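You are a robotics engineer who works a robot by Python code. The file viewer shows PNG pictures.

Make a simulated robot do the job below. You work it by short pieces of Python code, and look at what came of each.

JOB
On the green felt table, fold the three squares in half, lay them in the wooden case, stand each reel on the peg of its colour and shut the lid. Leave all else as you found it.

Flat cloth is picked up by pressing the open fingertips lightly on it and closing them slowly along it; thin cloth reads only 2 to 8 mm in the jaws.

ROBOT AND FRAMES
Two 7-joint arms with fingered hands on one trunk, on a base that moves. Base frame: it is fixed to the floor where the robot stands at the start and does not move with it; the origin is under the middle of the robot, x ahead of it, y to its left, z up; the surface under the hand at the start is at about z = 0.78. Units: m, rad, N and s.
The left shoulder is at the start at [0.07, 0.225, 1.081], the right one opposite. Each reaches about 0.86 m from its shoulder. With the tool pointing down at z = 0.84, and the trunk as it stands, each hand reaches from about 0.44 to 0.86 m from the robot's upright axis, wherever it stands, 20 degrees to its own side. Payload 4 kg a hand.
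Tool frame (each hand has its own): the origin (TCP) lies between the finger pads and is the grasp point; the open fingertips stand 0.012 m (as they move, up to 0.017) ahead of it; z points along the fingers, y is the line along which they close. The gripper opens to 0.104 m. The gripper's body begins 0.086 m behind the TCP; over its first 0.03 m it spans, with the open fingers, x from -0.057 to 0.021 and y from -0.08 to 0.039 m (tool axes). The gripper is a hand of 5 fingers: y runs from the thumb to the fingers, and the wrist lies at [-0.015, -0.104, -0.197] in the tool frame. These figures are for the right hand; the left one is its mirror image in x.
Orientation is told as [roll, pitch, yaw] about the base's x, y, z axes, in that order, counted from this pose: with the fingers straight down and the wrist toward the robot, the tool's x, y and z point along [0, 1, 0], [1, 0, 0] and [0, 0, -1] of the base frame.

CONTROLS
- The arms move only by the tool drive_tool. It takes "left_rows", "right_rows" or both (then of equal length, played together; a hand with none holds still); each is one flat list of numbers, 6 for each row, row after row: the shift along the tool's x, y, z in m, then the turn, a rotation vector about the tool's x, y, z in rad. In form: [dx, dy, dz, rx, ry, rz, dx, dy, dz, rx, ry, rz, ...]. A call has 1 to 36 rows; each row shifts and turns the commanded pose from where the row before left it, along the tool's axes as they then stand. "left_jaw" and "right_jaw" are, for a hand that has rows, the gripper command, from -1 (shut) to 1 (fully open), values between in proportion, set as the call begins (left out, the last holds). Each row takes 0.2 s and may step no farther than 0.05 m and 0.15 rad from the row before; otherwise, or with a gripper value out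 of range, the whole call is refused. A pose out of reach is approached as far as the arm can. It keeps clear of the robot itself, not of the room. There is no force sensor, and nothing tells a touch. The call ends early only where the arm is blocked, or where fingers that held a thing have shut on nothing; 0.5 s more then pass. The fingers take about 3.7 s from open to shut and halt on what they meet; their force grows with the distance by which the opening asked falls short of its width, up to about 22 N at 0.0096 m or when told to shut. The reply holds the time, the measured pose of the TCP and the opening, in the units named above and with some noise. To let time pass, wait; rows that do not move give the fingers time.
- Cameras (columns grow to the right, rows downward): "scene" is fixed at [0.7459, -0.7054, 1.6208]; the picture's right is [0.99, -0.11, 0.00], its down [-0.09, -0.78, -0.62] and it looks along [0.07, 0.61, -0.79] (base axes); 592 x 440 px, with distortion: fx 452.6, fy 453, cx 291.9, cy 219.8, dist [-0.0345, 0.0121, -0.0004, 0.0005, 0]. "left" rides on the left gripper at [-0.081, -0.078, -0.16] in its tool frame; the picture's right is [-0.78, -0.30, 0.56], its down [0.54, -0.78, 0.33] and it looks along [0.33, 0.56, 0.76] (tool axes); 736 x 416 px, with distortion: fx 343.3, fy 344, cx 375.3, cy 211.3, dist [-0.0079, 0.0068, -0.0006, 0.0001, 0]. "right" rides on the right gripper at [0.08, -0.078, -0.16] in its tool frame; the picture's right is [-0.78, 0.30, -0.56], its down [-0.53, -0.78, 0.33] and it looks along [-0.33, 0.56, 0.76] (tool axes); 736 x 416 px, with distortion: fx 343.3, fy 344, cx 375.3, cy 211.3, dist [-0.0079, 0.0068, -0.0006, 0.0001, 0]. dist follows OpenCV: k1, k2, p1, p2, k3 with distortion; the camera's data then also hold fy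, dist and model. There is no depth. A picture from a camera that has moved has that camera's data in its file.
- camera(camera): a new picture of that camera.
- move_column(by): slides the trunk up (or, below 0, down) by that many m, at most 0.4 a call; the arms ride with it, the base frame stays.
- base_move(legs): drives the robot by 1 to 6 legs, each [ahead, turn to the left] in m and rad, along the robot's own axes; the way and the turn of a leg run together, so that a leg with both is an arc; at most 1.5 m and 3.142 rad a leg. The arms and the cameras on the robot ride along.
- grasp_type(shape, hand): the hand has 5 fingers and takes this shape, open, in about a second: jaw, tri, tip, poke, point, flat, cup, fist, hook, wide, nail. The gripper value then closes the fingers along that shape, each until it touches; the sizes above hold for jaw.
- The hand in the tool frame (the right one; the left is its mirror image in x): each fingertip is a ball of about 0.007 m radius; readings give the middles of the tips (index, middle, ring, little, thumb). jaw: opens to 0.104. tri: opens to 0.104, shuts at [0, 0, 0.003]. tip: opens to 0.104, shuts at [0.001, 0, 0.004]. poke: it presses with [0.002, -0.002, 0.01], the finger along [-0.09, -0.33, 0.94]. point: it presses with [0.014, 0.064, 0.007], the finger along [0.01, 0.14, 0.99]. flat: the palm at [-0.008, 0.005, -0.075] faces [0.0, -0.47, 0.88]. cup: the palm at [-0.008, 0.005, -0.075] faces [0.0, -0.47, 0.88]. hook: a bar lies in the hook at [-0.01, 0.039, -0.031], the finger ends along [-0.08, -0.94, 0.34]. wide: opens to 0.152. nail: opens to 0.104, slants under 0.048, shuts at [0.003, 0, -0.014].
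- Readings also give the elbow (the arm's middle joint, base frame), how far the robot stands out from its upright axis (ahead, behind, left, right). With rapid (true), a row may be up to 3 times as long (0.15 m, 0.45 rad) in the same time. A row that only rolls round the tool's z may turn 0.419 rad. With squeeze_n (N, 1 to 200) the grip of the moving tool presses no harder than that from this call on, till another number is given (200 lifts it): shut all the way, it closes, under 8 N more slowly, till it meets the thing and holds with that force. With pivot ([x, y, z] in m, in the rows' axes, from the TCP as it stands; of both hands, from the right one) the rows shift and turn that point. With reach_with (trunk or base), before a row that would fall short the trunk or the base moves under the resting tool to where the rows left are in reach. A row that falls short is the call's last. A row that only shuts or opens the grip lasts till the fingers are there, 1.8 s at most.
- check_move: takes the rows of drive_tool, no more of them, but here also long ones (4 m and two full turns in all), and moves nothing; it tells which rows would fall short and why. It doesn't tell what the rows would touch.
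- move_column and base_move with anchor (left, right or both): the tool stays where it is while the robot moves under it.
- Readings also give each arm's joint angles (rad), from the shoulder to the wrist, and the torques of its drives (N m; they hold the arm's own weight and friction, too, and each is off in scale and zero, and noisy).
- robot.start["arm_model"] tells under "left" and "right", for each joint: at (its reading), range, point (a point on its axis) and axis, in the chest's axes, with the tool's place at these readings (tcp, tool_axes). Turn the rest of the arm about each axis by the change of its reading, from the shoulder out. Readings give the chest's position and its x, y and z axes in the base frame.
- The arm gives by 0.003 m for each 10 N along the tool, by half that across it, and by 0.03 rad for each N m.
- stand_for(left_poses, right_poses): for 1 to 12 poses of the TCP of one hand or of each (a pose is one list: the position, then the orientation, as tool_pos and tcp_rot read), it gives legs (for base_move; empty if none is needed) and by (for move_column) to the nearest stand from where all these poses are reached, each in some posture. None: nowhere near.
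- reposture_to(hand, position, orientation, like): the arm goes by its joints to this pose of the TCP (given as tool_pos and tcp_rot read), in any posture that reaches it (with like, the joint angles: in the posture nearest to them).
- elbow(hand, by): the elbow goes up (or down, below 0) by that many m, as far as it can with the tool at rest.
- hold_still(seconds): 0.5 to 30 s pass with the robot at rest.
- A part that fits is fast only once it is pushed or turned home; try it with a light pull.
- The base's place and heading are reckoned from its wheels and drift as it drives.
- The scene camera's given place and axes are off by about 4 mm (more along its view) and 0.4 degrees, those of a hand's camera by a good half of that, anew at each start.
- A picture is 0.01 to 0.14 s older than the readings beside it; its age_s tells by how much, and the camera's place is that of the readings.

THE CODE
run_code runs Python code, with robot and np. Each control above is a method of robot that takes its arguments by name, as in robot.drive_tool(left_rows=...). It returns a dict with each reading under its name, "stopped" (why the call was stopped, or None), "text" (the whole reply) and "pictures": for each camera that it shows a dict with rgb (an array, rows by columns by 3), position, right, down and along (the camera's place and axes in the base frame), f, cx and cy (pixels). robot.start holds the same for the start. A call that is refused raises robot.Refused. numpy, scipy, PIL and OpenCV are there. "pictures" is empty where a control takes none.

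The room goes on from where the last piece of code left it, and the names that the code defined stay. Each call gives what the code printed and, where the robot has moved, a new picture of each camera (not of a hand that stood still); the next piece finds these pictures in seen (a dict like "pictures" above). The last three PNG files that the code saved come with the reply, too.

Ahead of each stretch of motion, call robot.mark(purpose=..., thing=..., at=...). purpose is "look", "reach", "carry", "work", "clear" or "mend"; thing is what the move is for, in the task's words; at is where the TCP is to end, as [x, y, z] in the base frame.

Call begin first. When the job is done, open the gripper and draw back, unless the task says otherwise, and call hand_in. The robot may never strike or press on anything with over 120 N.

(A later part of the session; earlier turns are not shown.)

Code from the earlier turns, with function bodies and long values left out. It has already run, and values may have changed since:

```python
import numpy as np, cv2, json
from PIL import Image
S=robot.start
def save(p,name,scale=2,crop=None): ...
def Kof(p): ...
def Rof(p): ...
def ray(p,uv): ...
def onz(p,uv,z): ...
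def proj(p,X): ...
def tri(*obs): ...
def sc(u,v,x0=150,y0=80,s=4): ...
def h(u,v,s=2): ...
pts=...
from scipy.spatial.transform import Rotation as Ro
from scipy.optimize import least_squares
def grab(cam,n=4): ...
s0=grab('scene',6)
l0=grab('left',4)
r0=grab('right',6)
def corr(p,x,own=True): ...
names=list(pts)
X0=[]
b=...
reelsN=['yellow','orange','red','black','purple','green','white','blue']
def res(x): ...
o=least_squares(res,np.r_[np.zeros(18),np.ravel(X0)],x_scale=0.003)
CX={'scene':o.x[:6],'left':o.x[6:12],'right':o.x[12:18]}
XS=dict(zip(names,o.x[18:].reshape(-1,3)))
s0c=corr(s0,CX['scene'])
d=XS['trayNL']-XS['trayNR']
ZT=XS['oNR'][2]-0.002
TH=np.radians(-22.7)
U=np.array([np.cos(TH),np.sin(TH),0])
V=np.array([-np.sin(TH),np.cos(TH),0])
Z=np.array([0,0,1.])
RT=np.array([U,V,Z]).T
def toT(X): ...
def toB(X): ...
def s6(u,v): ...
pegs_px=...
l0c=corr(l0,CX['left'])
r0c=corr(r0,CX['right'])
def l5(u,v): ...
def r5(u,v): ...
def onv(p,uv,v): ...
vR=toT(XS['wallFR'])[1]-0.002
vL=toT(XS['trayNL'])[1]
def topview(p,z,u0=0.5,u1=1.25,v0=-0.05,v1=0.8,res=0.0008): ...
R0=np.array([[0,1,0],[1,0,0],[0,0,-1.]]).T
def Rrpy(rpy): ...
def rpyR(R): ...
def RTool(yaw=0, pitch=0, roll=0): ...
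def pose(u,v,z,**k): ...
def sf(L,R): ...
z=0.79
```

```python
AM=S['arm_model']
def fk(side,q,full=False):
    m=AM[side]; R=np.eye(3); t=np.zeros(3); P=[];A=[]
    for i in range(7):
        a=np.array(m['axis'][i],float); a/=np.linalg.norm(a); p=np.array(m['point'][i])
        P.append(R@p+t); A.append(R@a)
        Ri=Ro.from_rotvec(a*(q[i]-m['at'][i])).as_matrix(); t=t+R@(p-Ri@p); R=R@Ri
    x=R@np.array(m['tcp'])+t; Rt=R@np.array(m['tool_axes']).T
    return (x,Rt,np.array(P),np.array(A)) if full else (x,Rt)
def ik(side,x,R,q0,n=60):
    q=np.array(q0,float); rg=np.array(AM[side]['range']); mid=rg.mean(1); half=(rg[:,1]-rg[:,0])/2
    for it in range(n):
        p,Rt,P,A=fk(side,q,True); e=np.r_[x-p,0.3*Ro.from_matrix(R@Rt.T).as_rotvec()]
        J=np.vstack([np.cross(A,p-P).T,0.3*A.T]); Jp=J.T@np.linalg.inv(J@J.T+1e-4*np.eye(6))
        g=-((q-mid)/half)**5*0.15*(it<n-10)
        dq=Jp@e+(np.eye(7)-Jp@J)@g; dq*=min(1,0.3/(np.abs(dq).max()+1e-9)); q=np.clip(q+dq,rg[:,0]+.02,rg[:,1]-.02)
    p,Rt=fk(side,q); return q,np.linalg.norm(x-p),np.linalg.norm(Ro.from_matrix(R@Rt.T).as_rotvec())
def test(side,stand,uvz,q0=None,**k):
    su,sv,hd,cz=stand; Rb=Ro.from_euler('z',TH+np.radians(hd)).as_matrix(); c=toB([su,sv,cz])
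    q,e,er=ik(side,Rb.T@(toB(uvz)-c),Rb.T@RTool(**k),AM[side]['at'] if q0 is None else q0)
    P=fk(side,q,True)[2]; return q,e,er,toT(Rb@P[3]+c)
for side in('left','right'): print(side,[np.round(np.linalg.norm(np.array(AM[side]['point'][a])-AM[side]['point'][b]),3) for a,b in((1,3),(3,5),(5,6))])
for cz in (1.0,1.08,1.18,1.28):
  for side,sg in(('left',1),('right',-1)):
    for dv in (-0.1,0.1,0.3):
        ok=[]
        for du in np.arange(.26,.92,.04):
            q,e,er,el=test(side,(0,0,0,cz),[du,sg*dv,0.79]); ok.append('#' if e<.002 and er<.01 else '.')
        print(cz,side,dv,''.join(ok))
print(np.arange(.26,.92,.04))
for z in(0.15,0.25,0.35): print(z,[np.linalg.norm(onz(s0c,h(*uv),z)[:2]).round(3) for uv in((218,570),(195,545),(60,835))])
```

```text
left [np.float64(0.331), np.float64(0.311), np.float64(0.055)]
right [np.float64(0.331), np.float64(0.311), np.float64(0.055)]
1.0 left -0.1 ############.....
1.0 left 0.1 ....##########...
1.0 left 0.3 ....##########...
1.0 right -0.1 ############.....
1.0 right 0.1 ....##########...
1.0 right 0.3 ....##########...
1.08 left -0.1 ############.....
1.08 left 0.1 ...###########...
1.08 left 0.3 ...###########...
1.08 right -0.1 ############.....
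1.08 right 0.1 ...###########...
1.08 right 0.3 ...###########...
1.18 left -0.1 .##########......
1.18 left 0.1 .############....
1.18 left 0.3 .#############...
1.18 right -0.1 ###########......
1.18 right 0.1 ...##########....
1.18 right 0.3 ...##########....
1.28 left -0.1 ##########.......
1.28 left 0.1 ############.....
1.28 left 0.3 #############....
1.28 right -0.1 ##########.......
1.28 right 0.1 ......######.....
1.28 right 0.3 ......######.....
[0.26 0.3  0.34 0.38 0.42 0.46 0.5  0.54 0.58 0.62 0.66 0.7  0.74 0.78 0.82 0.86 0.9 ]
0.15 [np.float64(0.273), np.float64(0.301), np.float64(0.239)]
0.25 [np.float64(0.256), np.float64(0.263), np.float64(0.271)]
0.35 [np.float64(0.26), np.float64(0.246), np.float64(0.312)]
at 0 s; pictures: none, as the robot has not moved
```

```python
g=toB([0.13,0.44,0]); a=np.arctan2(g[1]-0.0017,g[0]); d=np.hypot(g[0],g[1]-0.0017)
robot.mark(purpose='reach',thing='orange square',at=list(map(float,toB([0.63,0.51,0.98]))))
r=robot.base_move(legs=[[0,float(a-0.001)],[float(d),0],[0,float(TH-a)]]); print(r['text'])
ST=r
```

```text
time_s: 8.3
left_tool_pos: [0.7818, 0.2089, 0.9812]
left_tcp_rot: [-0.002, 0.002, -0.408]
left_gripper_width: 0.1035
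left_shape: jaw
left_fingertips: [[-0.0064, 0.0579, 0.0039], [0.0115, 0.0584, 0.0044], [0.028, 0.0605, 0.0001], [0.0437, 0.0571, -0.0185], [0.0005, -0.059, 0.0028]]
left_joint angles: [1.567, 0.56, -1.239, 2.044, 1.065, -1.766, 1.342]
left_joint torques: [14.02, 1.46, 7.75, -0.46, -0.87, 0.27, 0.07]
left_elbow: [0.773, 0.549, 1.086]
right_tool_pos: [0.5555, -0.118, 0.9673]
right_tcp_rot: [0.0, 0.0, -0.408]
right_gripper_width: 0.1037
right_shape: jaw
right_fingertips: [[0.0061, 0.0578, 0.0026], [-0.0104, 0.0598, 0.0038], [-0.0283, 0.0582, -0.0001], [-0.0432, 0.0564, -0.0187], [0.0002, -0.0592, 0.0013]]
right_joint angles: [0.677, 1.283, -0.23, 2.351, -1.911, 1.637, -2.335]
right_joint torques: [9.3, 6.88, 5.47, -0.63, -0.62, -0.4, -0.06]
right_elbow: [0.21, -0.215, 1.016]
trunk travel left (down, up): [-0.576, 0.364]
robot x, y, heading: [0.2884, 0.3408, -0.411]
stands out: [0.58, 0.27, 0.46, 0.62]
chest position: [0.2904, 0.3393, 1.0807]
chest axes: [[0.9179, -0.3968, -0.0002], [0.3968, 0.9179, -0.0003], [0.0003, 0.0002, 1.0]]
at 8 s; pictures: scene, right, left
```

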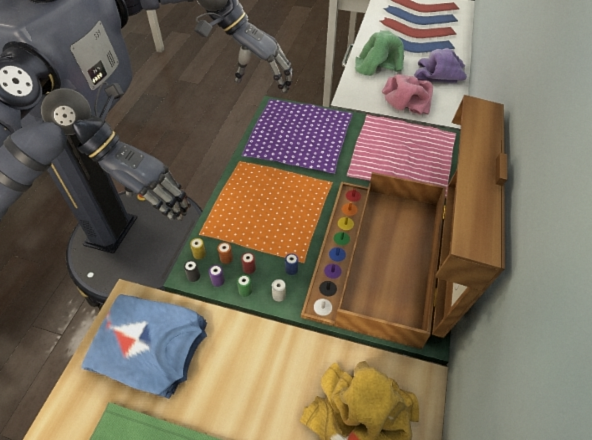

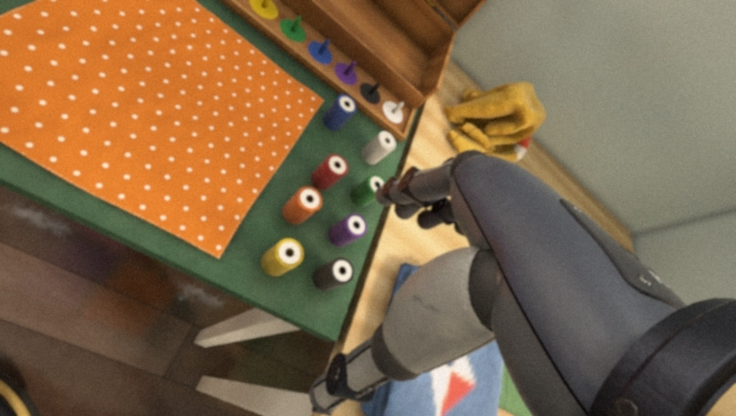

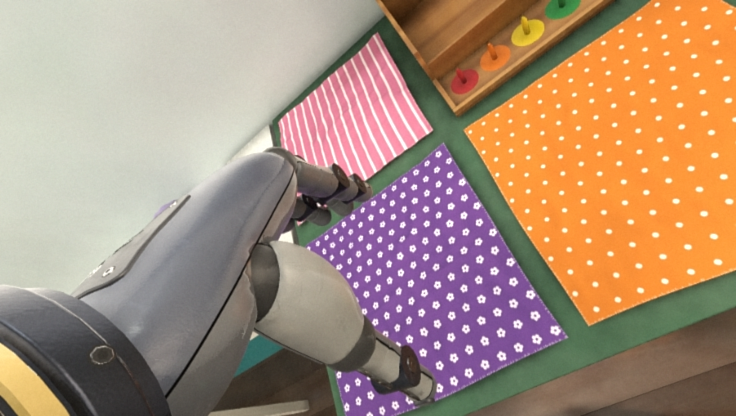

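```python
s1=grab('scene',4); l1=grab('left',4); r1=grab('right',6)
from scipy import ndimage as ndi
def dots(p):
    im=p['rgb'].astype(float); hsv=cv2.cvtColor(p['rgb'],cv2.COLOR_RGB2HSV)
    m=((hsv[...,0]>7)&(hsv[...,0]<18)&(hsv[...,1]>150)&(hsv[...,2]>150)).astype(np.uint8)
    m=cv2.morphologyEx(m,cv2.MORPH_OPEN,np.ones((3,3),np.uint8))
    n,lab,st,_=cv2.connectedComponentsWithStats(m); m=ndi.binary_fill_holes(lab==1+st[1:,4].argmax()); m=ndi.binary_erosion(m,iterations=2)
    b=im[...,2]*.5+im[...,1]*.5; b=b-cv2.medianBlur(b.astype(np.uint8),13); g=ndi.gaussian_filter(b,0.9)
    pk=(g==ndi.maximum_filter(g,5))&(g>8)&m; out=[]
    for y,x in zip(*np.nonzero(pk)):
        if x<5 or y<5 or x>b.shape[1]-6 or y>b.shape[0]-6: continue
        w=np.clip(g[y-4:y+5,x-4:x+5]-0.45*g[y,x],0,None); lb,_=ndi.label(w>0); w=w*(lb==lb[4,4]); cy,cx=ndi.center_of_mass(w); out.append((x-4+cx,y-4+cy))
    return np.array(out)
VIEWS={'s0':(s0,'scene',0),'l0':(l0,'left',0),'r0':(r0,'right',0),'l1':(l1,'left',1),'r1':(r1,'right',1)}
DD={k:dots(v[0]) for k,v in VIEWS.items()}; print({k:len(v) for k,v in DD.items()})
l1c=corr(l1,CX['left']); r1c=corr(r1,CX['right'])
for k,uv in {'yellow':(289,252),'orange':(308,198),'red':(335,165),'black':(339,271),'purple':(354,225),'white':(387,141),'blue':(346,104)}.items(): print(k,toT(onz(r1c,uv,0.822))-toT(XS[k]))
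for k,uv in {'oNL':(589,325),'oFL':(464,130)}.items(): print(k,toT(onz(l1c,uv,0.78))-toT(XS[k]))
save(l1,'l.png',2); save(r1,'r.png',2)
```

```text
{'s0': 167, 'l0': 169, 'r0': 14, 'l1': 142, 'r1': 164}
yellow [ 0.0041 -0.0063 -0.    ]
orange [ 0.0041 -0.0045 -0.0002]
red [ 0.0027 -0.0043  0.    ]
black [ 0.0019 -0.0038  0.    ]
purple [ 0.0024 -0.0047  0.    ]
white [ 0.0034 -0.0071 -0.0001]
blue [ 0.0039 -0.0058 -0.0001]
oNL [ 0.0034 -0.0062 -0.0001]
oFL [ 0.0032 -0.0075 -0.0003]
at 8 s; pictures: l.png, r.png
```

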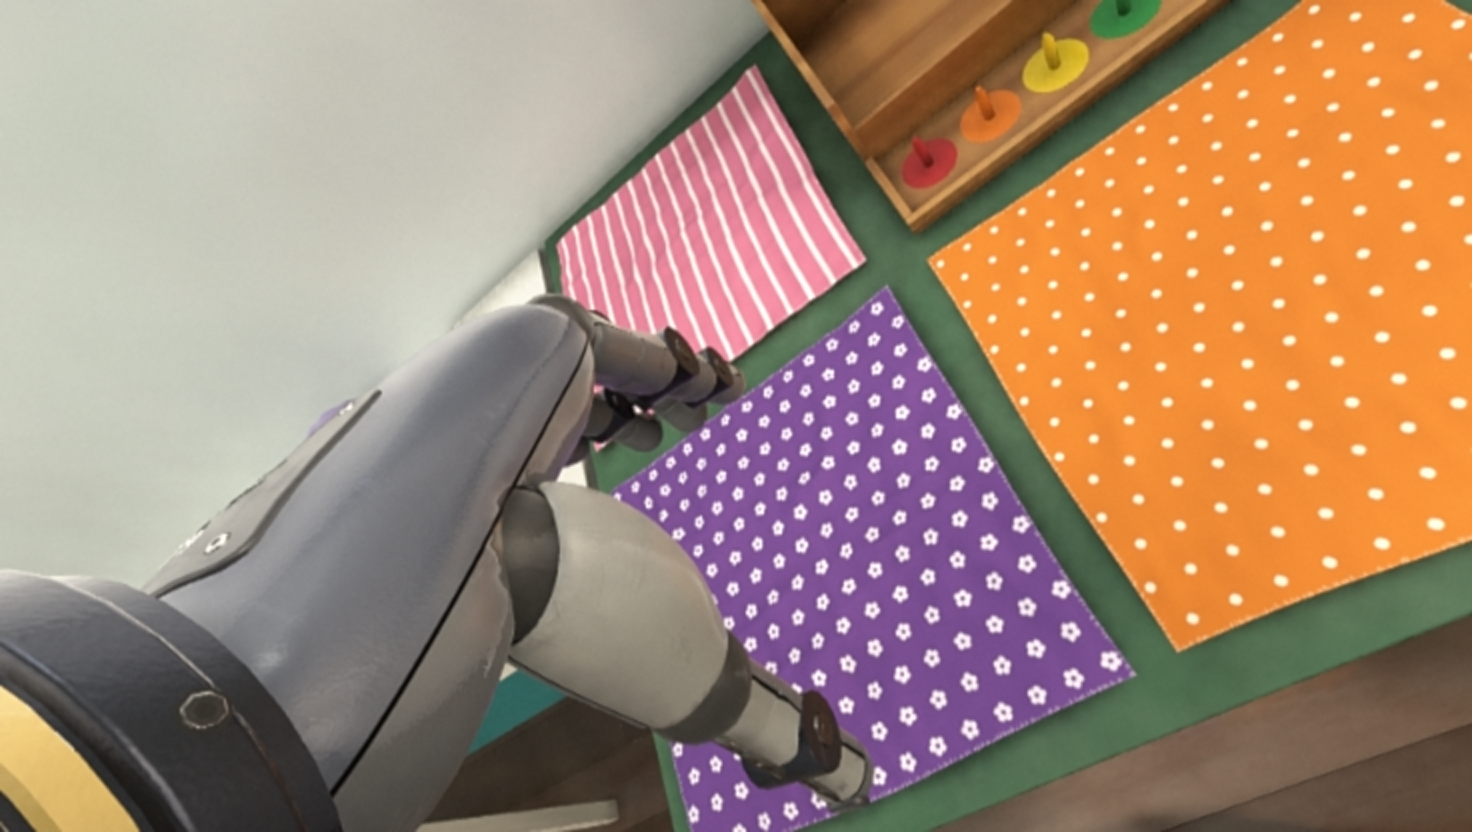

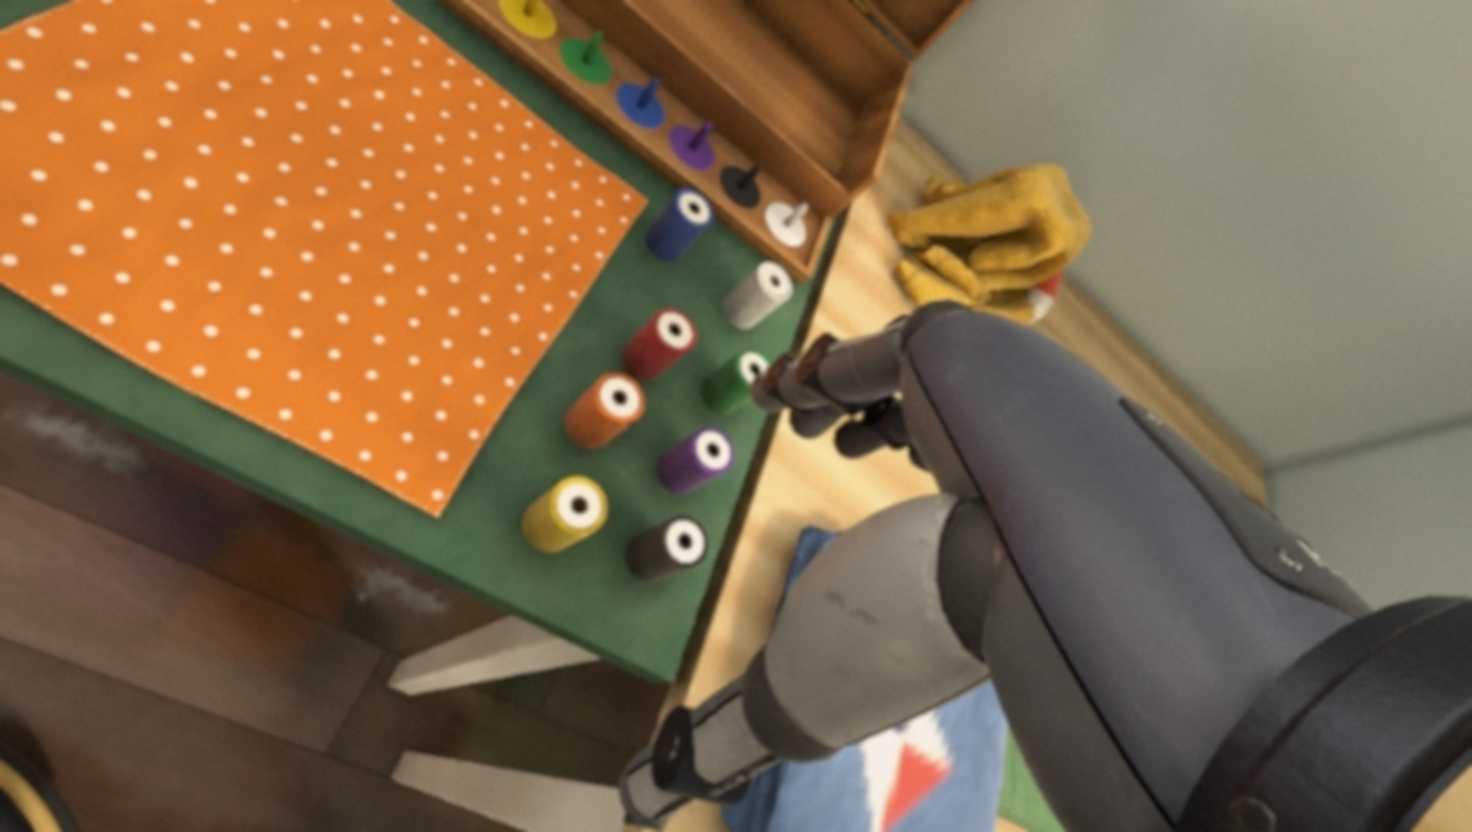

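```python
from scipy.sparse import lil_matrix
def fproj(p,X):
    X=np.array(X,float); c=(X-p['position'])@np.array([p['right'],p['down'],p['along']]).T; x=c[...,0]/c[...,2]; y=c[...,1]/c[...,2]; k1,k2,p1,p2,k3=p['dist']; r2=x*x+y*y
    xd=x*(1+k1*r2+k2*r2*r2)+2*p1*x*y+p2*(r2+2*x*x); yd=y*(1+k1*r2+k2*r2*r2)+p1*(r2+2*y*y)+2*p2*x*y
    return np.stack([p['f']*xd+p['cx'],p['fy']*yd+p['cy']],-1)
def samp(p,X):
    uv=fproj(p,X); im=p['rgb'].astype(float)
    return np.stack([ndi.map_coordinates(im[...,c],[uv[...,1],uv[...,0]],order=1,mode='nearest') for c in range(3)],-1)
def circfit(p,X,rs,rng=0.004,cap=40):
    an=np.linspace(0,2*np.pi,48,endpoint=False); E=np.stack([np.cos(an),np.sin(an),0*an],-1); X=np.array(X,float); best=None
    dl=max(0.0008,1.0*np.linalg.norm(X-p['position'])/p['f'])
    for step,n in((rng/5,5),(rng/20,5),(rng/80,4)):
        g=np.arange(-n,n+1)*step; G=np.stack(np.meshgrid(g,g,[0]),-1).reshape(-1,3); C=X+G; sc_=[]
        for r in rs:
            d=np.linalg.norm(samp(p,C[:,None]+E*(r+dl))-samp(p,C[:,None]+E*(r-dl)),axis=-1); sc_.append(np.sqrt(d).mean(1))
        sc_=np.array(sc_); i,j=np.unravel_index(sc_.argmax(),sc_.shape); X=C[j]; best=(rs[i],sc_[i,j])
    return X,best
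def holefit(p,X,rng=0.004):
    # dark hole in a white top
    X=np.array(X,float); an=np.linspace(0,2*np.pi,32,endpoint=False); E=np.stack([np.cos(an),np.sin(an),0*an],-1)
    for step,n in((rng/5,5),(rng/20,5),(rng/80,4)):
        g=np.arange(-n,n+1)*step; G=np.stack(np.meshgrid(g,g,[0]),-1).reshape(-1,3); C=X+G
        f=lambda r:samp(p,C[:,None]+E*r).mean((1,2))
        s=(f(.006)+f(.0075)+f(.009))/3-(f(.001)+f(.002)+f(.003))/3; j=s.argmax(); X=C[j]
    return X,s[j]
def odo(p,o): # told frame -> world: turn about a fixed point, then shift
    q=dict(p); Rz=Ro.from_euler('z',o[2]).as_matrix(); c=toB([0.8,0.3,0])
    q['position']=Rz@(np.array(p['position'])-c)+c+np.array([o[0],o[1],0])
    for k in('right','down','along'): q[k]=Rz@np.array(p[k])
    return q
OD={0:np.zeros(3),1:np.r_[toB([-.0035,.006,0])[:2],0]}
def cam(k): p,c,s=VIEWS[k]; return odo(corr(p,CX[c]),OD[s])
PEGN=['white','black','purple','blue','green','yellow','orange','red']
PT={'peg_'+k:toB([.9007,.0708+.045*i,.788]) for i,k in enumerate(PEGN)}; PT.update({'reel_'+k:XS[k].copy() for k in reelsN}); OBS=[]
for k in VIEWS:
    p=cam(k); H,W=p['rgb'].shape[:2]
    for n,X in list(PT.items()):
        uv=fproj(p,X)
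        if not(10<uv[0]<W-10 and 9<uv[1]<H-10): continue
        if n.startswith('peg'): Y,b=circfit(p,X,[.017,.018,.019])
        elif n.startswith('reel'):
            if k=='r1' and n=='reel_green': continue
            Y,b=holefit(p,X)
        else: continue
        print(k,n,(toT(Y-X)*1000).round(1),np.round(b,3)); OBS.append((k,n,fproj(p,Y),0.25))
base=np.array([onz(cam('s0'),d,.78) for d in DD['s0']]); nd=0
for i,X in enumerate(base):
    ob=[('s0','d%d'%i,DD['s0'][i],0.25)]
    for k in('l0','r0','l1','r1'):
        if k+'w' not in DD: p=cam(k); DD[k+'w']=np.array([onz(p,d,.78) for d in DD[k]])
        e=np.linalg.norm(DD[k+'w']-X,axis=1); j=e.argmin()
        if e[j]<.006: ob.append((k,'d%d'%i,DD[k][j],0.2))
    if len(ob)>2: OBS+=ob; PT['d%d'%i]=X; nd+=1
print(nd)
```

```text
s0 peg_white [-0.1  0.3  0. ] [ 0.019 12.257]
s0 peg_black [-0.   0.3  0. ] [0.019 9.209]
s0 peg_purple [-0.1 -0.1  0. ] [0.019 6.567]
s0 peg_blue [-0.1 -0.2  0. ] [0.018 7.505]
s0 peg_green [-0.1 -0.2  0. ] [0.018 6.827]
s0 peg_yellow [-0.3 -0.4  0. ] [0.019 7.849]
s0 peg_orange [-0.8 -0.1  0. ] [0.019 5.565]
s0 peg_red [-0.3 -0.5  0. ] [0.019 5.514]
s0 reel_yellow [-0.6 -0.3  0. ] 116.101
s0 reel_orange [-0.2  0.3  0. ] 129.189
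s0 reel_red [-0.1  0.5  0. ] 133.168
s0 reel_black [-0.3  0.2  0. ] 147.524
s0 reel_purple [-0.5  0.1  0. ] 153.059
s0 reel_green [0.1 0.6 0. ] 153.849
s0 reel_white [-0.7  0.1  0. ] 121.551
s0 reel_blue [-0.1  0.4  0. ] 126.138
l0 peg_orange [0.4 0.7 0. ] [0.019 5.782]
l0 peg_red [0.5 0.5 0. ] [0.019 5.663]
l0 reel_yellow [-0.3  0.2  0. ] 193.754
l0 reel_orange [0.2 0.7 0. ] 196.258
l0 reel_black [-0.1  0.4  0. ] 218.824
l0 reel_purple [-0.  -0.1  0. ] 202.0
r0 peg_white [-0.6 -0.8  0. ] [0.019 9.63 ]
r0 peg_black [-0.8 -0.7  0. ] [0.018 7.458]
r0 reel_yellow [0.1 0.4 0. ] 147.459
r0 reel_orange [0.4 0.6 0. ] 138.201
r0 reel_red [0.8 0.6 0. ] 122.944
r0 reel_black [0.2 0.5 0. ] 166.751
r0 reel_purple [0.3 0.1 0. ] 144.772
r0 reel_green [1.  0.2 0. ] 125.124
r0 reel_white [0.4 0.  0. ] 91.69
l1 peg_yellow [ 1.3 -0.   0. ] [0.019 8.699]
l1 peg_orange [ 1.1 -0.1  0. ] [0.019 6.209]
l1 peg_red [1.3 0.2 0. ] [0.019 5.853]
r1 peg_white [ 0.4 -0.4  0. ] [0.019 9.49 ]
r1 peg_black [0.4 0.  0. ] [0.018 7.386]
r1 peg_purple [ 0.6 -0.1  0. ] [0.019 5.586]
r1 peg_blue [ 0.7 -0.2  0. ] [0.019 6.65 ]
r1 peg_green [ 0.8 -0.1  0. ] [0.018 6.114]
r1 reel_yellow [ 0.6 -0.5  0. ] 173.406
r1 reel_orange [1.1 0.  0. ] 160.327
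r1 reel_red [ 1.7 -0.2  0. ] 140.092
r1 reel_black [ 0.9 -0.7  0. ] 170.922
r1 reel_purple [ 0.9 -1.   0. ] 158.247
r1 reel_white [ 1.2 -1.   0. ] 101.743
r1 reel_blue [ 1.8 -0.3  0. ] 118.631
165
at 8 s; pictures: none, as the robot has not moved
```

```python
def BA(verbose=True):
    global CX,OD,PT,VX
    vs=list(VIEWS); ns=sorted({o[1] for o in OBS}); ni={n:i for i,n in enumerate(ns)}; st=sorted(k for k in OD if k!=0); cn=['scene','left','right']
    hv=[k for k in vs if VIEWS[k][1]!='scene']
    n0=18+3*len(st); n1=n0+6*len(hv)
    byv={k:[o for o in OBS if o[0]==k] for k in vs}; byv={k:(np.array([ni[o[1]] for o in v]),np.array([o[2] for o in v]),np.array([o[3] for o in v])) for k,v in byv.items() if v}
    ip=[ni['peg_'+k] for k in PEGN]; ir=[i for n,i in ni.items() if n.startswith('reel')]; idt=[i for n,i in ni.items() if n[0]=='d']
    def cams(x):
        out={}
        for k in vs:
            p,c,s=VIEWS[k]; j=cn.index(c); cx=x[6*j:6*j+6].copy()
            if k in hv: j=n0+6*hv.index(k); cx+=x[j:j+6]
            out[k]=odo(corr(p,cx),np.zeros(3) if s==0 else x[18+3*st.index(s):21+3*st.index(s)])
        return out
    def res(x):
        cs=cams(x); X=x[n1:].reshape(-1,3); r=[]
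        for k,(ii,uv,sg) in byv.items():
            e=(fproj(cs[k],X[ii])-uv)/sg[:,None]; r.append((e/(1+(e/2.5)**2)**.25).ravel())
        for j,(a,b) in enumerate(((.003,.0045),(.0016,.0028),(.0016,.0028))): r+=[x[6*j:6*j+3]/a,x[6*j+3:6*j+6]/b]
        r.append((x[n0:n1].reshape(-1,6)/np.array([.0005]*3+[.001]*3)).ravel()); r.append(x[18:n0]/0.03)
        z=X[ip,2]; r.append((z-z.mean())/.0001); z=X[ir,2]; r.append((z-z.mean())/.0001); z=X[idt,2]; r.append((z-z.mean())/.002)
        r.append(np.diff(X[ip,:2],2,axis=0).ravel()/.0001)
        return np.concatenate(r)
    x=np.r_[np.ravel([CX[c] for c in cn]),np.ravel([OD[s] for s in st]),np.zeros(6*len(hv)),np.ravel([PT[n] for n in ns])]
    for it in range(8):
        r=res(x); J=np.empty((len(r),len(x)))
        for j in range(len(x)): y=x.copy(); y[j]+=1e-6; J[:,j]=(res(y)-r)/1e-6
        dx=np.linalg.solve(J.T@J,-J.T@r); x+=dx
        if np.abs(dx).max()<2e-5: break
    C=np.sqrt(np.diag(np.linalg.inv(J.T@J)))
    CX={c:x[6*j:6*j+6] for j,c in enumerate(cn)}
    for j,s in enumerate(st): OD[s]=x[18+3*j:21+3*j]
    VX={k:x[n0+6*j:n0+6*j+6] for j,k in enumerate(hv)}
    for n,X in zip(ns,x[n1:].reshape(-1,3)): PT[n]=X
    if verbose:
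        print('rms',np.sqrt((res(x)**2).mean())); print(x[:18].reshape(3,6)*1000); print(C[:18].reshape(3,6)*1000); print(OD); print({k:(v*1000).round(1) for k,v in VX.items()})
        for n in ns:
            if n[0]!='d': print(n,toT(PT[n]),(C[n1+3*ni[n]:n1+3*ni[n]+3]*1000).round(1))
        z=np.array([PT[n][2] for n in ns if n[0]=='d']); print('dots z',np.percentile(z,[5,25,50,75,95]))
BA()
```

```text
rms 0.7261328019947167
[[ 1.2084 -2.0877 -0.7928 -4.6284 -1.6585 -2.9451]
 [ 0.7364  0.3286 -1.2225  3.8525 -3.5297  1.7866]
 [-0.6789 -0.5822  1.0469 -1.0941 -2.9374 -2.7971]]
[[2.1169 1.831  2.566  1.4755 1.7227 1.6762]
 [1.2075 1.2065 1.1721 1.4927 1.3314 1.5813]
 [1.1338 1.1693 1.1299 1.4477 1.3974 1.6012]]
{0: array([0., 0., 0.]), 1: array([-0.0018,  0.0067,  0.0008])}
{'l0': array([-0. ,  0.2, -0.3, -0.3,  0. , -0. ]), 'r0': array([ 0.1, -0.2,  0.1, -0.1, -0.1, -0.1]), 'l1': array([ 0.1, -0.1,  0.2,  0.7, -0.5,  0.3]), 'r1': array([-0.2,  0.1, -0. , -0. , -0.3, -0.2])}
peg_black [0.9    0.1158 0.7895] [2.  1.4 1.9]
peg_blue [0.9    0.2056 0.7895] [2.1 1.5 1.9]
peg_green [0.8999 0.2505 0.7895] [2.2 1.5 1.9]
peg_orange [0.8999 0.3402 0.7895] [2.3 1.7 1.9]
peg_purple [0.9    0.1607 0.7895] [2.1 1.4 1.9]
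peg_red [0.8998 0.3851 0.7895] [2.4 1.7 1.9]
peg_white [0.9    0.0708 0.7895] [2.  1.4 1.9]
peg_yellow [0.8999 0.2954 0.7895] [2.2 1.6 1.9]
reel_black [0.6138 0.0689 0.8241] [1.3 1.2 1.8]
reel_blue [0.8125 0.1442 0.8241] [1.9 1.4 1.8]
reel_green [0.7335 0.0665 0.8241] [1.6 1.3 1.8]
reel_orange [0.6651 0.1315 0.8241] [1.5 1.3 1.8]
reel_purple [0.6688 0.0726 0.8241] [1.4 1.2 1.8]
reel_red [0.7229 0.1211 0.8241] [1.6 1.3 1.8]
reel_white [0.8047 0.0754 0.8241] [1.8 1.3 1.8]
reel_yellow [0.6031 0.1255 0.8241] [1.4 1.3 1.8]
dots z [0.7829 0.7831 0.7835 0.7839 0.7843]
at 8 s; pictures: none, as the robot has not moved
```

```python
from scipy.interpolate import PchipInterpolator, CubicSpline
from scipy.spatial.transform import RotationSpline
SID=1
def w2t(X,R=None):
    o=OD[SID]; Rz=Ro.from_euler('z',o[2]).as_matrix(); c=toB([0.8,0.3,0])
    Y=Rz.T@(np.array(X)-c-np.array([o[0],o[1],0]))+c
    return Y if R is None else (Y,Rz.T@R)
def t2w(X):
    o=OD[SID]; Rz=Ro.from_euler('z',o[2]).as_matrix(); c=toB([0.8,0.3,0]); return Rz@(np.array(X)-c)+c+np.array([o[0],o[1],0])
CMD={}
def sync(r,sides=('left','right')):
    for s in sides: CMD[s]=(np.array(r[s+'_tool_pos'],float),Rrpy(r[s+'_tcp_rot']))
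sync(ST)
def W(u,v,z,yaw=0,pitch=0,roll=0): return w2t(toB([u,v,z]),RTool(yaw,pitch,roll))
def path(side,wps,ts=None):
    P=np.array([CMD[side][0]]+[w[0] for w in wps]); Rs=Ro.from_matrix([CMD[side][1]]+[w[1] for w in wps])
    if ts is None:
        d=np.maximum(np.linalg.norm(np.diff(P,axis=0),axis=1),(Rs[:-1].inv()*Rs[1:]).magnitude()*0.25)+1e-5; ts=np.r_[0,np.cumsum(d)]
    ts=np.array(ts,float); L=ts[-1]; ts=ts/L
    rv=(Rs[0].inv()*Rs).as_rotvec()
    f=PchipInterpolator(ts,np.c_[P,rv]); return f,Rs[0],L,ts
def mkrows(side,f,R0_,ss):
    Y=f(ss); p,R=CMD[side]; rows=[]
    for y in Y:
        Rn=(R0_*Ro.from_rotvec(y[3:])).as_matrix(); rows.append(np.r_[R.T@(y[:3]-p),Ro.from_matrix(R.T@Rn).as_rotvec()]); p,R=y[:3],Rn
    return np.array(rows),(p,R)
def ease(n):
    w=np.minimum(1,np.minimum(np.arange(n)+1,np.arange(n)[::-1]+1)/2.5); return np.cumsum(w)/w.sum()
def show(r,sides=('left','right')):
    if r['stopped']: print('STOPPED',r['stopped'])
    for s in sides:
        p=np.array(r[s+'_tool_pos']); print(s,'t',r['time_s'],'at',toT(t2w(p)),'err',(toT(p-CMD[s][0])*1000).round(1),'rot',Ro.from_matrix(Rrpy(r[s+'_tcp_rot'])@CMD[s][1].T).as_rotvec().round(3),'w',r[s+'_gripper_width'],'q',r[s+'_joint angles'],'el',toT(r[s+'_elbow']).round(2))
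def jaw(w): return float(np.clip(2*w/0.104-1,-1,1))
def go(left=None,right=None,lw=None,rw=None,step=0.035,n=None,check=False,quiet=False,ts=None,lin=False,hold=0,**kw):
    global ST
    ws={s:w for s,w in(('left',left),('right',right)) if w is not None}
    ps={s:path(s,w,ts) for s,w in ws.items()}
    if n is None: n=max(1,int(np.ceil(max(p[2] for p in ps.values())/step))+(0 if lin else 1))
    while True:
        ss=np.arange(1,n+1)/n if lin else ease(n); out={s:mkrows(s,p[0],p[1],ss) for s,p in ps.items()}
        if all(np.linalg.norm(o[0][:,:3],axis=1).max()<.049 and np.linalg.norm(o[0][:,3:],axis=1).max()<.147 for o in out.values()): break
        n+=1
    a={s+'_rows':[float(x) for x in np.r_[o[0].ravel(),np.zeros(6*hold)]] for s,o in out.items()}
    if check:
        r=robot.check_move(**a); print(n,'rows:',r['text']); return r
    if lw is not None: a['left_jaw']=jaw(lw)
    if rw is not None: a['right_jaw']=jaw(rw)
    r=robot.drive_tool(**a,**kw); ST=r
    for s,o in out.items(): CMD[s]=o[1]
    if not quiet or r['stopped']: show(r,list(ws))
    return r
def mark(p,t,w): robot.mark(purpose=p,thing=t,at=[float(x) for x in w[0]])
def tips(r,s):
    return toT(np.array([t2w(np.array(r[s+'_tool_pos'])+Rrpy(r[s+'_tcp_rot'])@np.array(t)) for t in r[s+'_fingertips']]))
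L=[W(.78,.41,.90,-12),W(.815,.397,.825,-15)]; R=[W(.77,.195,.90,12),W(.812,.21,.825,15)]
r=go(L,R,check=True)
go(L+[W(.812,.397,.795,-15),W(.72,.397,.89,-15,10),W(.60,.397,.80,-15,20)],R+[W(.812,.21,.795,15),W(.72,.21,.89,15,10),W(.60,.21,.80,15,20)],check=True)
```

```text
11 rows: every row is in reach
left fingertips at the last pose, as now bent (base frame): [[0.949, 0.005, 0.822], [0.96, 0.018, 0.821], [0.971, 0.03, 0.825], [0.978, 0.044, 0.844], [0.86, 0.081, 0.823]]
right fingertips at the last pose, as now bent (base frame): [[0.89, -0.128, 0.822], [0.888, -0.145, 0.821], [0.886, -0.162, 0.825], [0.882, -0.177, 0.844], [0.773, -0.119, 0.823]]
20 rows: every row is in reach
left fingertips at the last pose, as now bent (base frame): [[0.749, 0.089, 0.817], [0.76, 0.102, 0.816], [0.77, 0.116, 0.82], [0.772, 0.133, 0.837], [0.665, 0.162, 0.778]]
right fingertips at the last pose, as now bent (base frame): [[0.692, -0.046, 0.817], [0.691, -0.063, 0.816], [0.687, -0.08, 0.82], [0.677, -0.094, 0.837], [0.582, -0.037, 0.778]]
at 8 s; pictures: scene
```

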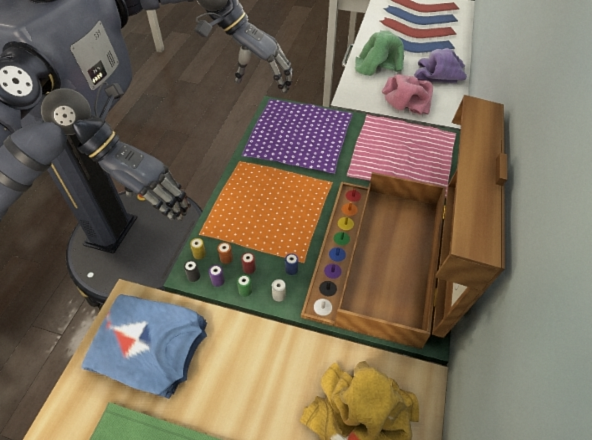

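```python
mark('reach','orange square',R[-1])
r=go(L,R,lw=0.04,rw=0.04)
for s in('left','right'): print(r[s+'_fingertips']); print(tips(r,s))
```

```text
left t 10.9 at [0.8151 0.3975 0.8245] err [ 0.1  0.5 -0.5] rot [ 0.004 -0.003  0.001] w 0.0398 q [1.361, 0.161, -1.4, 1.147, 0.871, -1.134, 0.806] el [0.53 0.68 1.02]
right t 10.9 at [0.8117 0.2101 0.8238] err [-0.3  0.1 -1.2] rot [0.003 0.004 0.004] w 0.04 q [1.019, 0.581, -0.815, 1.375, -2.285, 1.236, -2.876] el [0.45 0.03 0.94]
[[-0.0063, 0.027, 0.0034], [0.0104, 0.0259, 0.004], [0.0274, 0.028, -0.0004], [0.0419, 0.0302, -0.0116], [-0.0008, -0.0278, 0.0027]]
[[0.8396 0.3845 0.8211]
 [0.8428 0.4009 0.8206]
 [0.8492 0.4167 0.825 ]
 [0.8551 0.4301 0.8363]
 [0.788  0.4039 0.8218]]
[[0.0062, 0.0271, 0.0035], [-0.0112, 0.0267, 0.004], [-0.0267, 0.0283, -0.0002], [-0.0437, 0.0295, -0.0113], [0.0005, -0.0279, 0.003]]
[[0.8362 0.2232 0.8202]
 [0.8404 0.2063 0.8197]
 [0.846  0.1918 0.8238]
 [0.8517 0.1757 0.8349]
 [0.7846 0.2033 0.8209]]
at 11 s; pictures: scene, right, left
```

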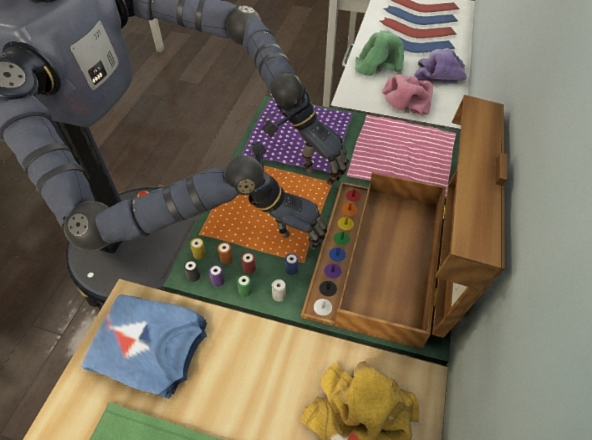

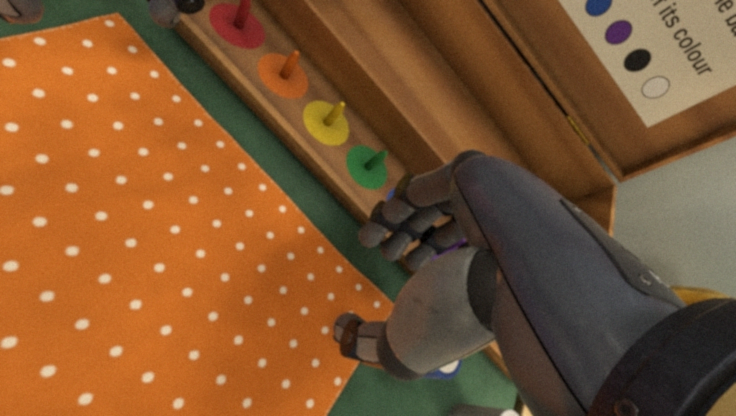

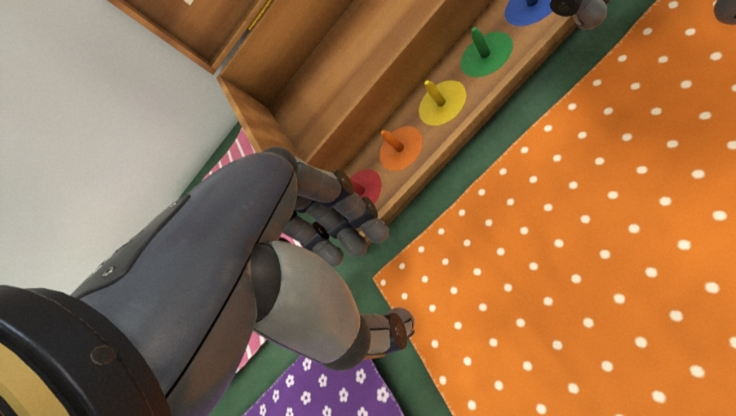

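```python
def addview(k,c,p,pegs=(),reels=(),usedots=False,pr=True):
    VIEWS[k]=(p,c,SID); q=cam(k)
    for n in pegs:
        Y,b=circfit(q,PT['peg_'+n],[.018,.0185,.019]); OBS.append((k,'peg_'+n,fproj(q,Y),0.35))
        if pr: print(k,n,(toT(Y-PT['peg_'+n])*1000).round(1),np.round(b,3))
    for n in reels:
        Y,b=holefit(q,PT['reel_'+n]); OBS.append((k,'reel_'+n,fproj(q,Y),0.35))
        if pr: print(k,n,(toT(Y-PT['reel_'+n])*1000).round(1),np.round(b,3))
    if usedots:
        m=0
        for n,X in PT.items():
            if n[0]!='d': continue
            uv=fproj(q,X)
            if not(12<uv[0]<724 and 12<uv[1]<404): continue
            x,y=int(round(uv[0])),int(round(uv[1])); pa=p['rgb'][y-11:y+12,x-11:x+12].astype(float); b=ndi.gaussian_filter(pa[...,2],.8); md=np.median(pa.reshape(-1,3),0)
            if md[0]<2.5*md[2] or b.max()-md[2]<60: continue
            w=b>(b.max()+md[2])/2; lb,nn=ndi.label(w)
            if nn!=1 or w[0].any() or w[-1].any() or w[:,0].any() or w[:,-1].any(): continue
            if np.percentile(pa[...,0],3)<0.75*md[0]: continue
            cy,cx=ndi.center_of_mass(np.clip(b-(b.max()+md[2])/2,0,None)); e=np.array([x-11+cx,y-11+cy])
            if np.linalg.norm(e-uv)<5: OBS.append((k,n,e,0.25)); m+=1
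        print(k,'dots',m)
l2=grab('left',3); r2=grab('right',6)
addview('l2','left',l2,['orange','yellow','green'],usedots=True); addview('r2','right',r2,['red','orange','yellow'],usedots=True)
BA()
save(r2,'r.png',4,(520,0,736,140))
```

```text
l2 orange [-0.  -0.5  0. ] [0.019 5.384]
l2 yellow [-0.  -0.4  0. ] [0.019 7.686]
l2 green [-0.1 -0.1  0. ] [0.018 6.761]
l2 dots 64
r2 red [ 0.2 -0.6  0. ] [0.018 4.694]
r2 orange [ 0.5 -0.6  0. ] [0.019 4.768]
r2 yellow [ 0.3 -0.6  0. ] [0.019 6.198]
r2 dots 64
rms 0.2442178018835339
[[-0.1334 -2.1143 -1.3421 -4.2213 -3.551  -3.9755]
 [ 0.5557  0.1123 -1.1311  3.7213 -3.0212  0.2983]
 [-0.4742 -1.0604  1.7538 -0.1327 -2.2002 -3.2669]]
[[1.7864 1.6824 1.7468 1.3721 1.553  1.487 ]
 [1.0159 0.9736 1.055  1.2284 1.1353 1.3748]
 [1.0033 0.9779 1.0576 1.1947 1.194  1.3485]]
{0: array([0., 0., 0.]), 1: array([-0.0018,  0.0074,  0.0002])}
{'l0': array([ 0.1, -0. , -0. ,  0.2, -0.4,  0.3]), 'r0': array([ 0. , -0.1, -0. , -0.2, -0. , -0.1]), 'l1': array([ 0.2, -0. ,  0.1,  0.1,  0. , -0.1]), 'r1': array([ 0.3,  0.2,  0.1, -0.2, -0.1,  0.1]), 'l2': array([-0.2,  0.1, -0.1,  0.2,  0. , -0.2]), 'r2': array([-0.4, -0.2,  0.1,  0.4, -0.2, -0.4])}
peg_black [0.9005 0.1158 0.7886] [1.4 1.3 1.3]
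peg_blue [0.9006 0.2057 0.7886] [1.4 1.3 1.3]
peg_green [0.9007 0.2506 0.7886] [1.5 1.3 1.3]
peg_orange [0.9008 0.3405 0.7886] [1.5 1.4 1.3]
peg_purple [0.9006 0.1607 0.7886] [1.4 1.3 1.3]
peg_red [0.9008 0.3854 0.7886] [1.6 1.4 1.3]
peg_white [0.9004 0.0708 0.7886] [1.4 1.3 1.3]
peg_yellow [0.9007 0.2955 0.7886] [1.5 1.4 1.3]
reel_black [0.6141 0.069  0.8236] [1.1 1.1 1.2]
reel_blue [0.8128 0.1442 0.8236] [1.4 1.2 1.2]
reel_green [0.7338 0.0665 0.8236] [1.3 1.2 1.2]
reel_orange [0.6655 0.1317 0.8236] [1.2 1.1 1.2]
reel_purple [0.6691 0.0727 0.8236] [1.2 1.1 1.2]
reel_red [0.7233 0.1212 0.8236] [1.3 1.2 1.2]
reel_white [0.805  0.0754 0.8236] [1.3 1.2 1.2]
reel_yellow [0.6035 0.1256 0.8236] [1.1 1.1 1.2]
dots z [0.7821 0.7824 0.7828 0.7832 0.7837]
at 11 s; pictures: r.png
```

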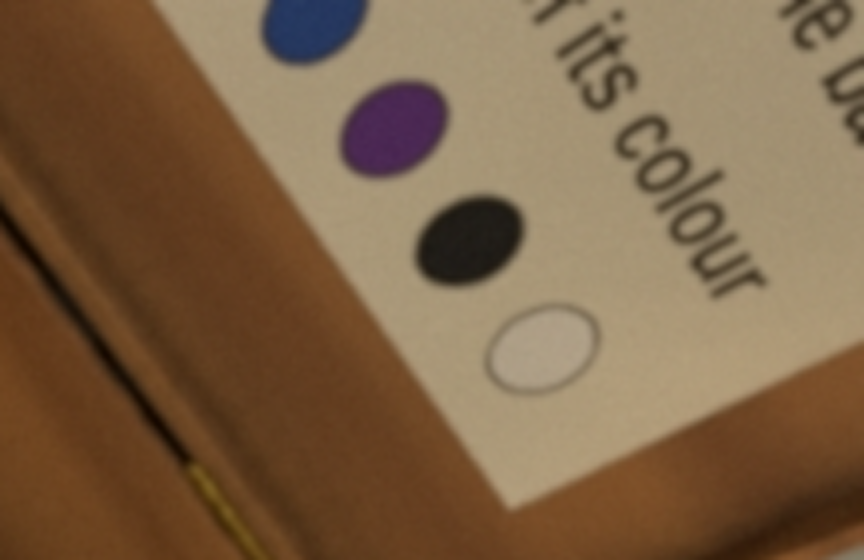

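```python
mark('reach','orange square',W(.807,.21,.7905,15))
r=go([W(.813,.397,.7905,-15)],[W(.807,.21,.7905,15)],lw=.034,rw=.034,n=4)
for s in('left','right'): print(r[s+'_joint torques']); print(tips(r,s))
def grip(lw=None,rw=None,n=1,**kw):
    global ST
    a={}
    for s,w in(('left',lw),('right',rw)):
        if w is not None: a[s+'_rows']=[0.]*(6*n); a[s+'_jaw']=jaw(w)
    r=robot.drive_tool(**a,**kw); ST=r; show(r,[s for s in('left','right') if s+'_rows' in a]); return r
```

```text
left t 12.1 at [0.8127 0.3967 0.7922] err [-0.3 -0.3  1.7] rot [-0.001 -0.006  0.   ] w 0.0352 q [1.306, 0.152, -1.415, 1.127, 0.824, -1.084, 0.824] el [0.53 0.68 1.  ]
right t 12.1 at [0.8068 0.2098 0.7921] err [-0.2 -0.2  1.6] rot [ 0.002 -0.002  0.002] w 0.035 q [0.965, 0.59, -0.833, 1.374, -2.306, 1.168, -2.869] el [0.44 0.02 0.93]
[16.7, -0.22, 6.29, 1.72, -0.44, 0.33, 0.08]
[[0.8345 0.3839 0.7883]
 [0.8379 0.4011 0.7883]
 [0.8438 0.4169 0.7935]
 [0.8503 0.4314 0.8046]
 [0.7888 0.4027 0.7889]]
[16.4, 2.01, 4.84, 3.07, -0.1, -0.43, -0.12]
[[0.8288 0.2212 0.7883]
 [0.8328 0.2049 0.7886]
 [0.8386 0.1896 0.7925]
 [0.8438 0.1751 0.804 ]
 [0.7827 0.2039 0.7887]]
at 12 s; pictures: scene, right, left
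```

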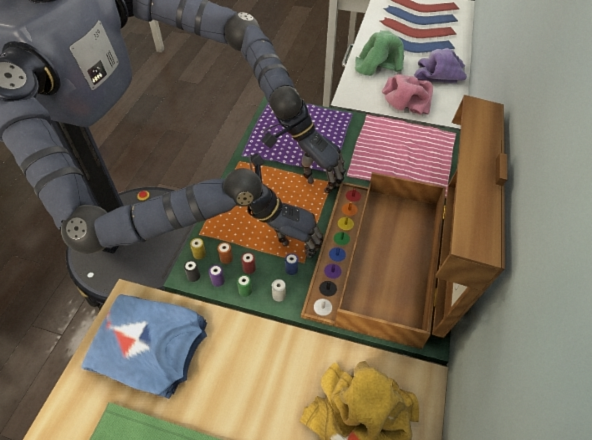

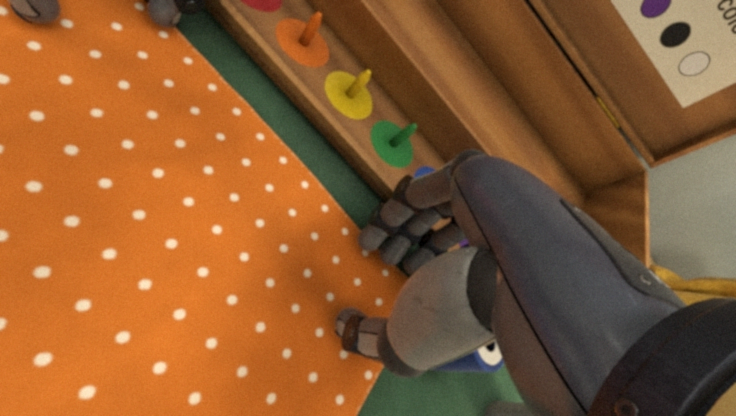

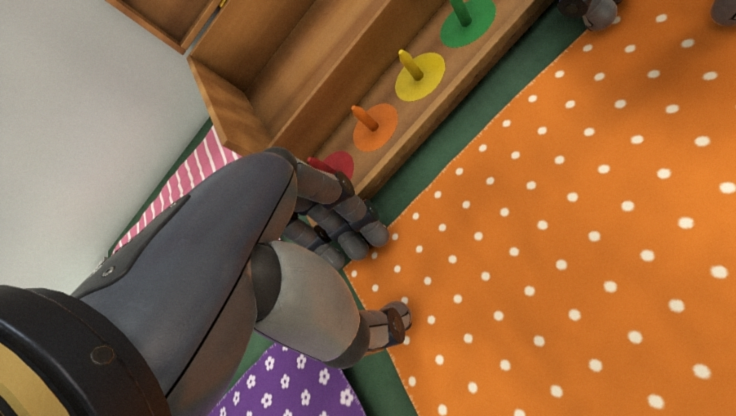

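```python
r=grip(0,0)
for s in('left','right'): print(r[s+'_joint torques']); print(tips(r,s))
save(robot.camera(camera='left')['pictures']['left'],'l.png',4,(270,170,520,390))
save(robot.camera(camera='right')['pictures']['right'],'r.png',4,(250,170,500,390))
```

```text
left t 14.5 at [0.8118 0.3955 0.7932] err [-1.2 -1.5  2.7] rot [-0.    -0.005 -0.002] w 0.0 q [1.307, 0.152, -1.414, 1.129, 0.826, -1.086, 0.824] el [0.53 0.68 1.  ]
right t 14.5 at [0.8062 0.2098 0.792 ] err [-0.8 -0.2  1.5] rot [0.002 0.002 0.002] w 0.0 q [0.967, 0.59, -0.834, 1.374, -2.304, 1.169, -2.869] el [0.44 0.02 0.93]
[16.38, 1.29, 5.8, 0.15, -0.7, -0.07, -0.07]
[[0.8092 0.3895 0.7907]
 [0.8165 0.4087 0.7887]
 [0.8189 0.4216 0.7923]
 [0.8247 0.4364 0.8051]
 [0.8065 0.3991 0.7895]]
[16.68, 2.49, 5.24, 2.96, -0.38, -0.5, -0.07]
[[0.8066 0.2161 0.788 ]
 [0.8078 0.1999 0.7883]
 [0.8135 0.1845 0.7914]
 [0.8187 0.1694 0.8035]
 [0.8032 0.2074 0.7888]]
at 15 s; pictures: scene, right, left, l.png, r.png
```

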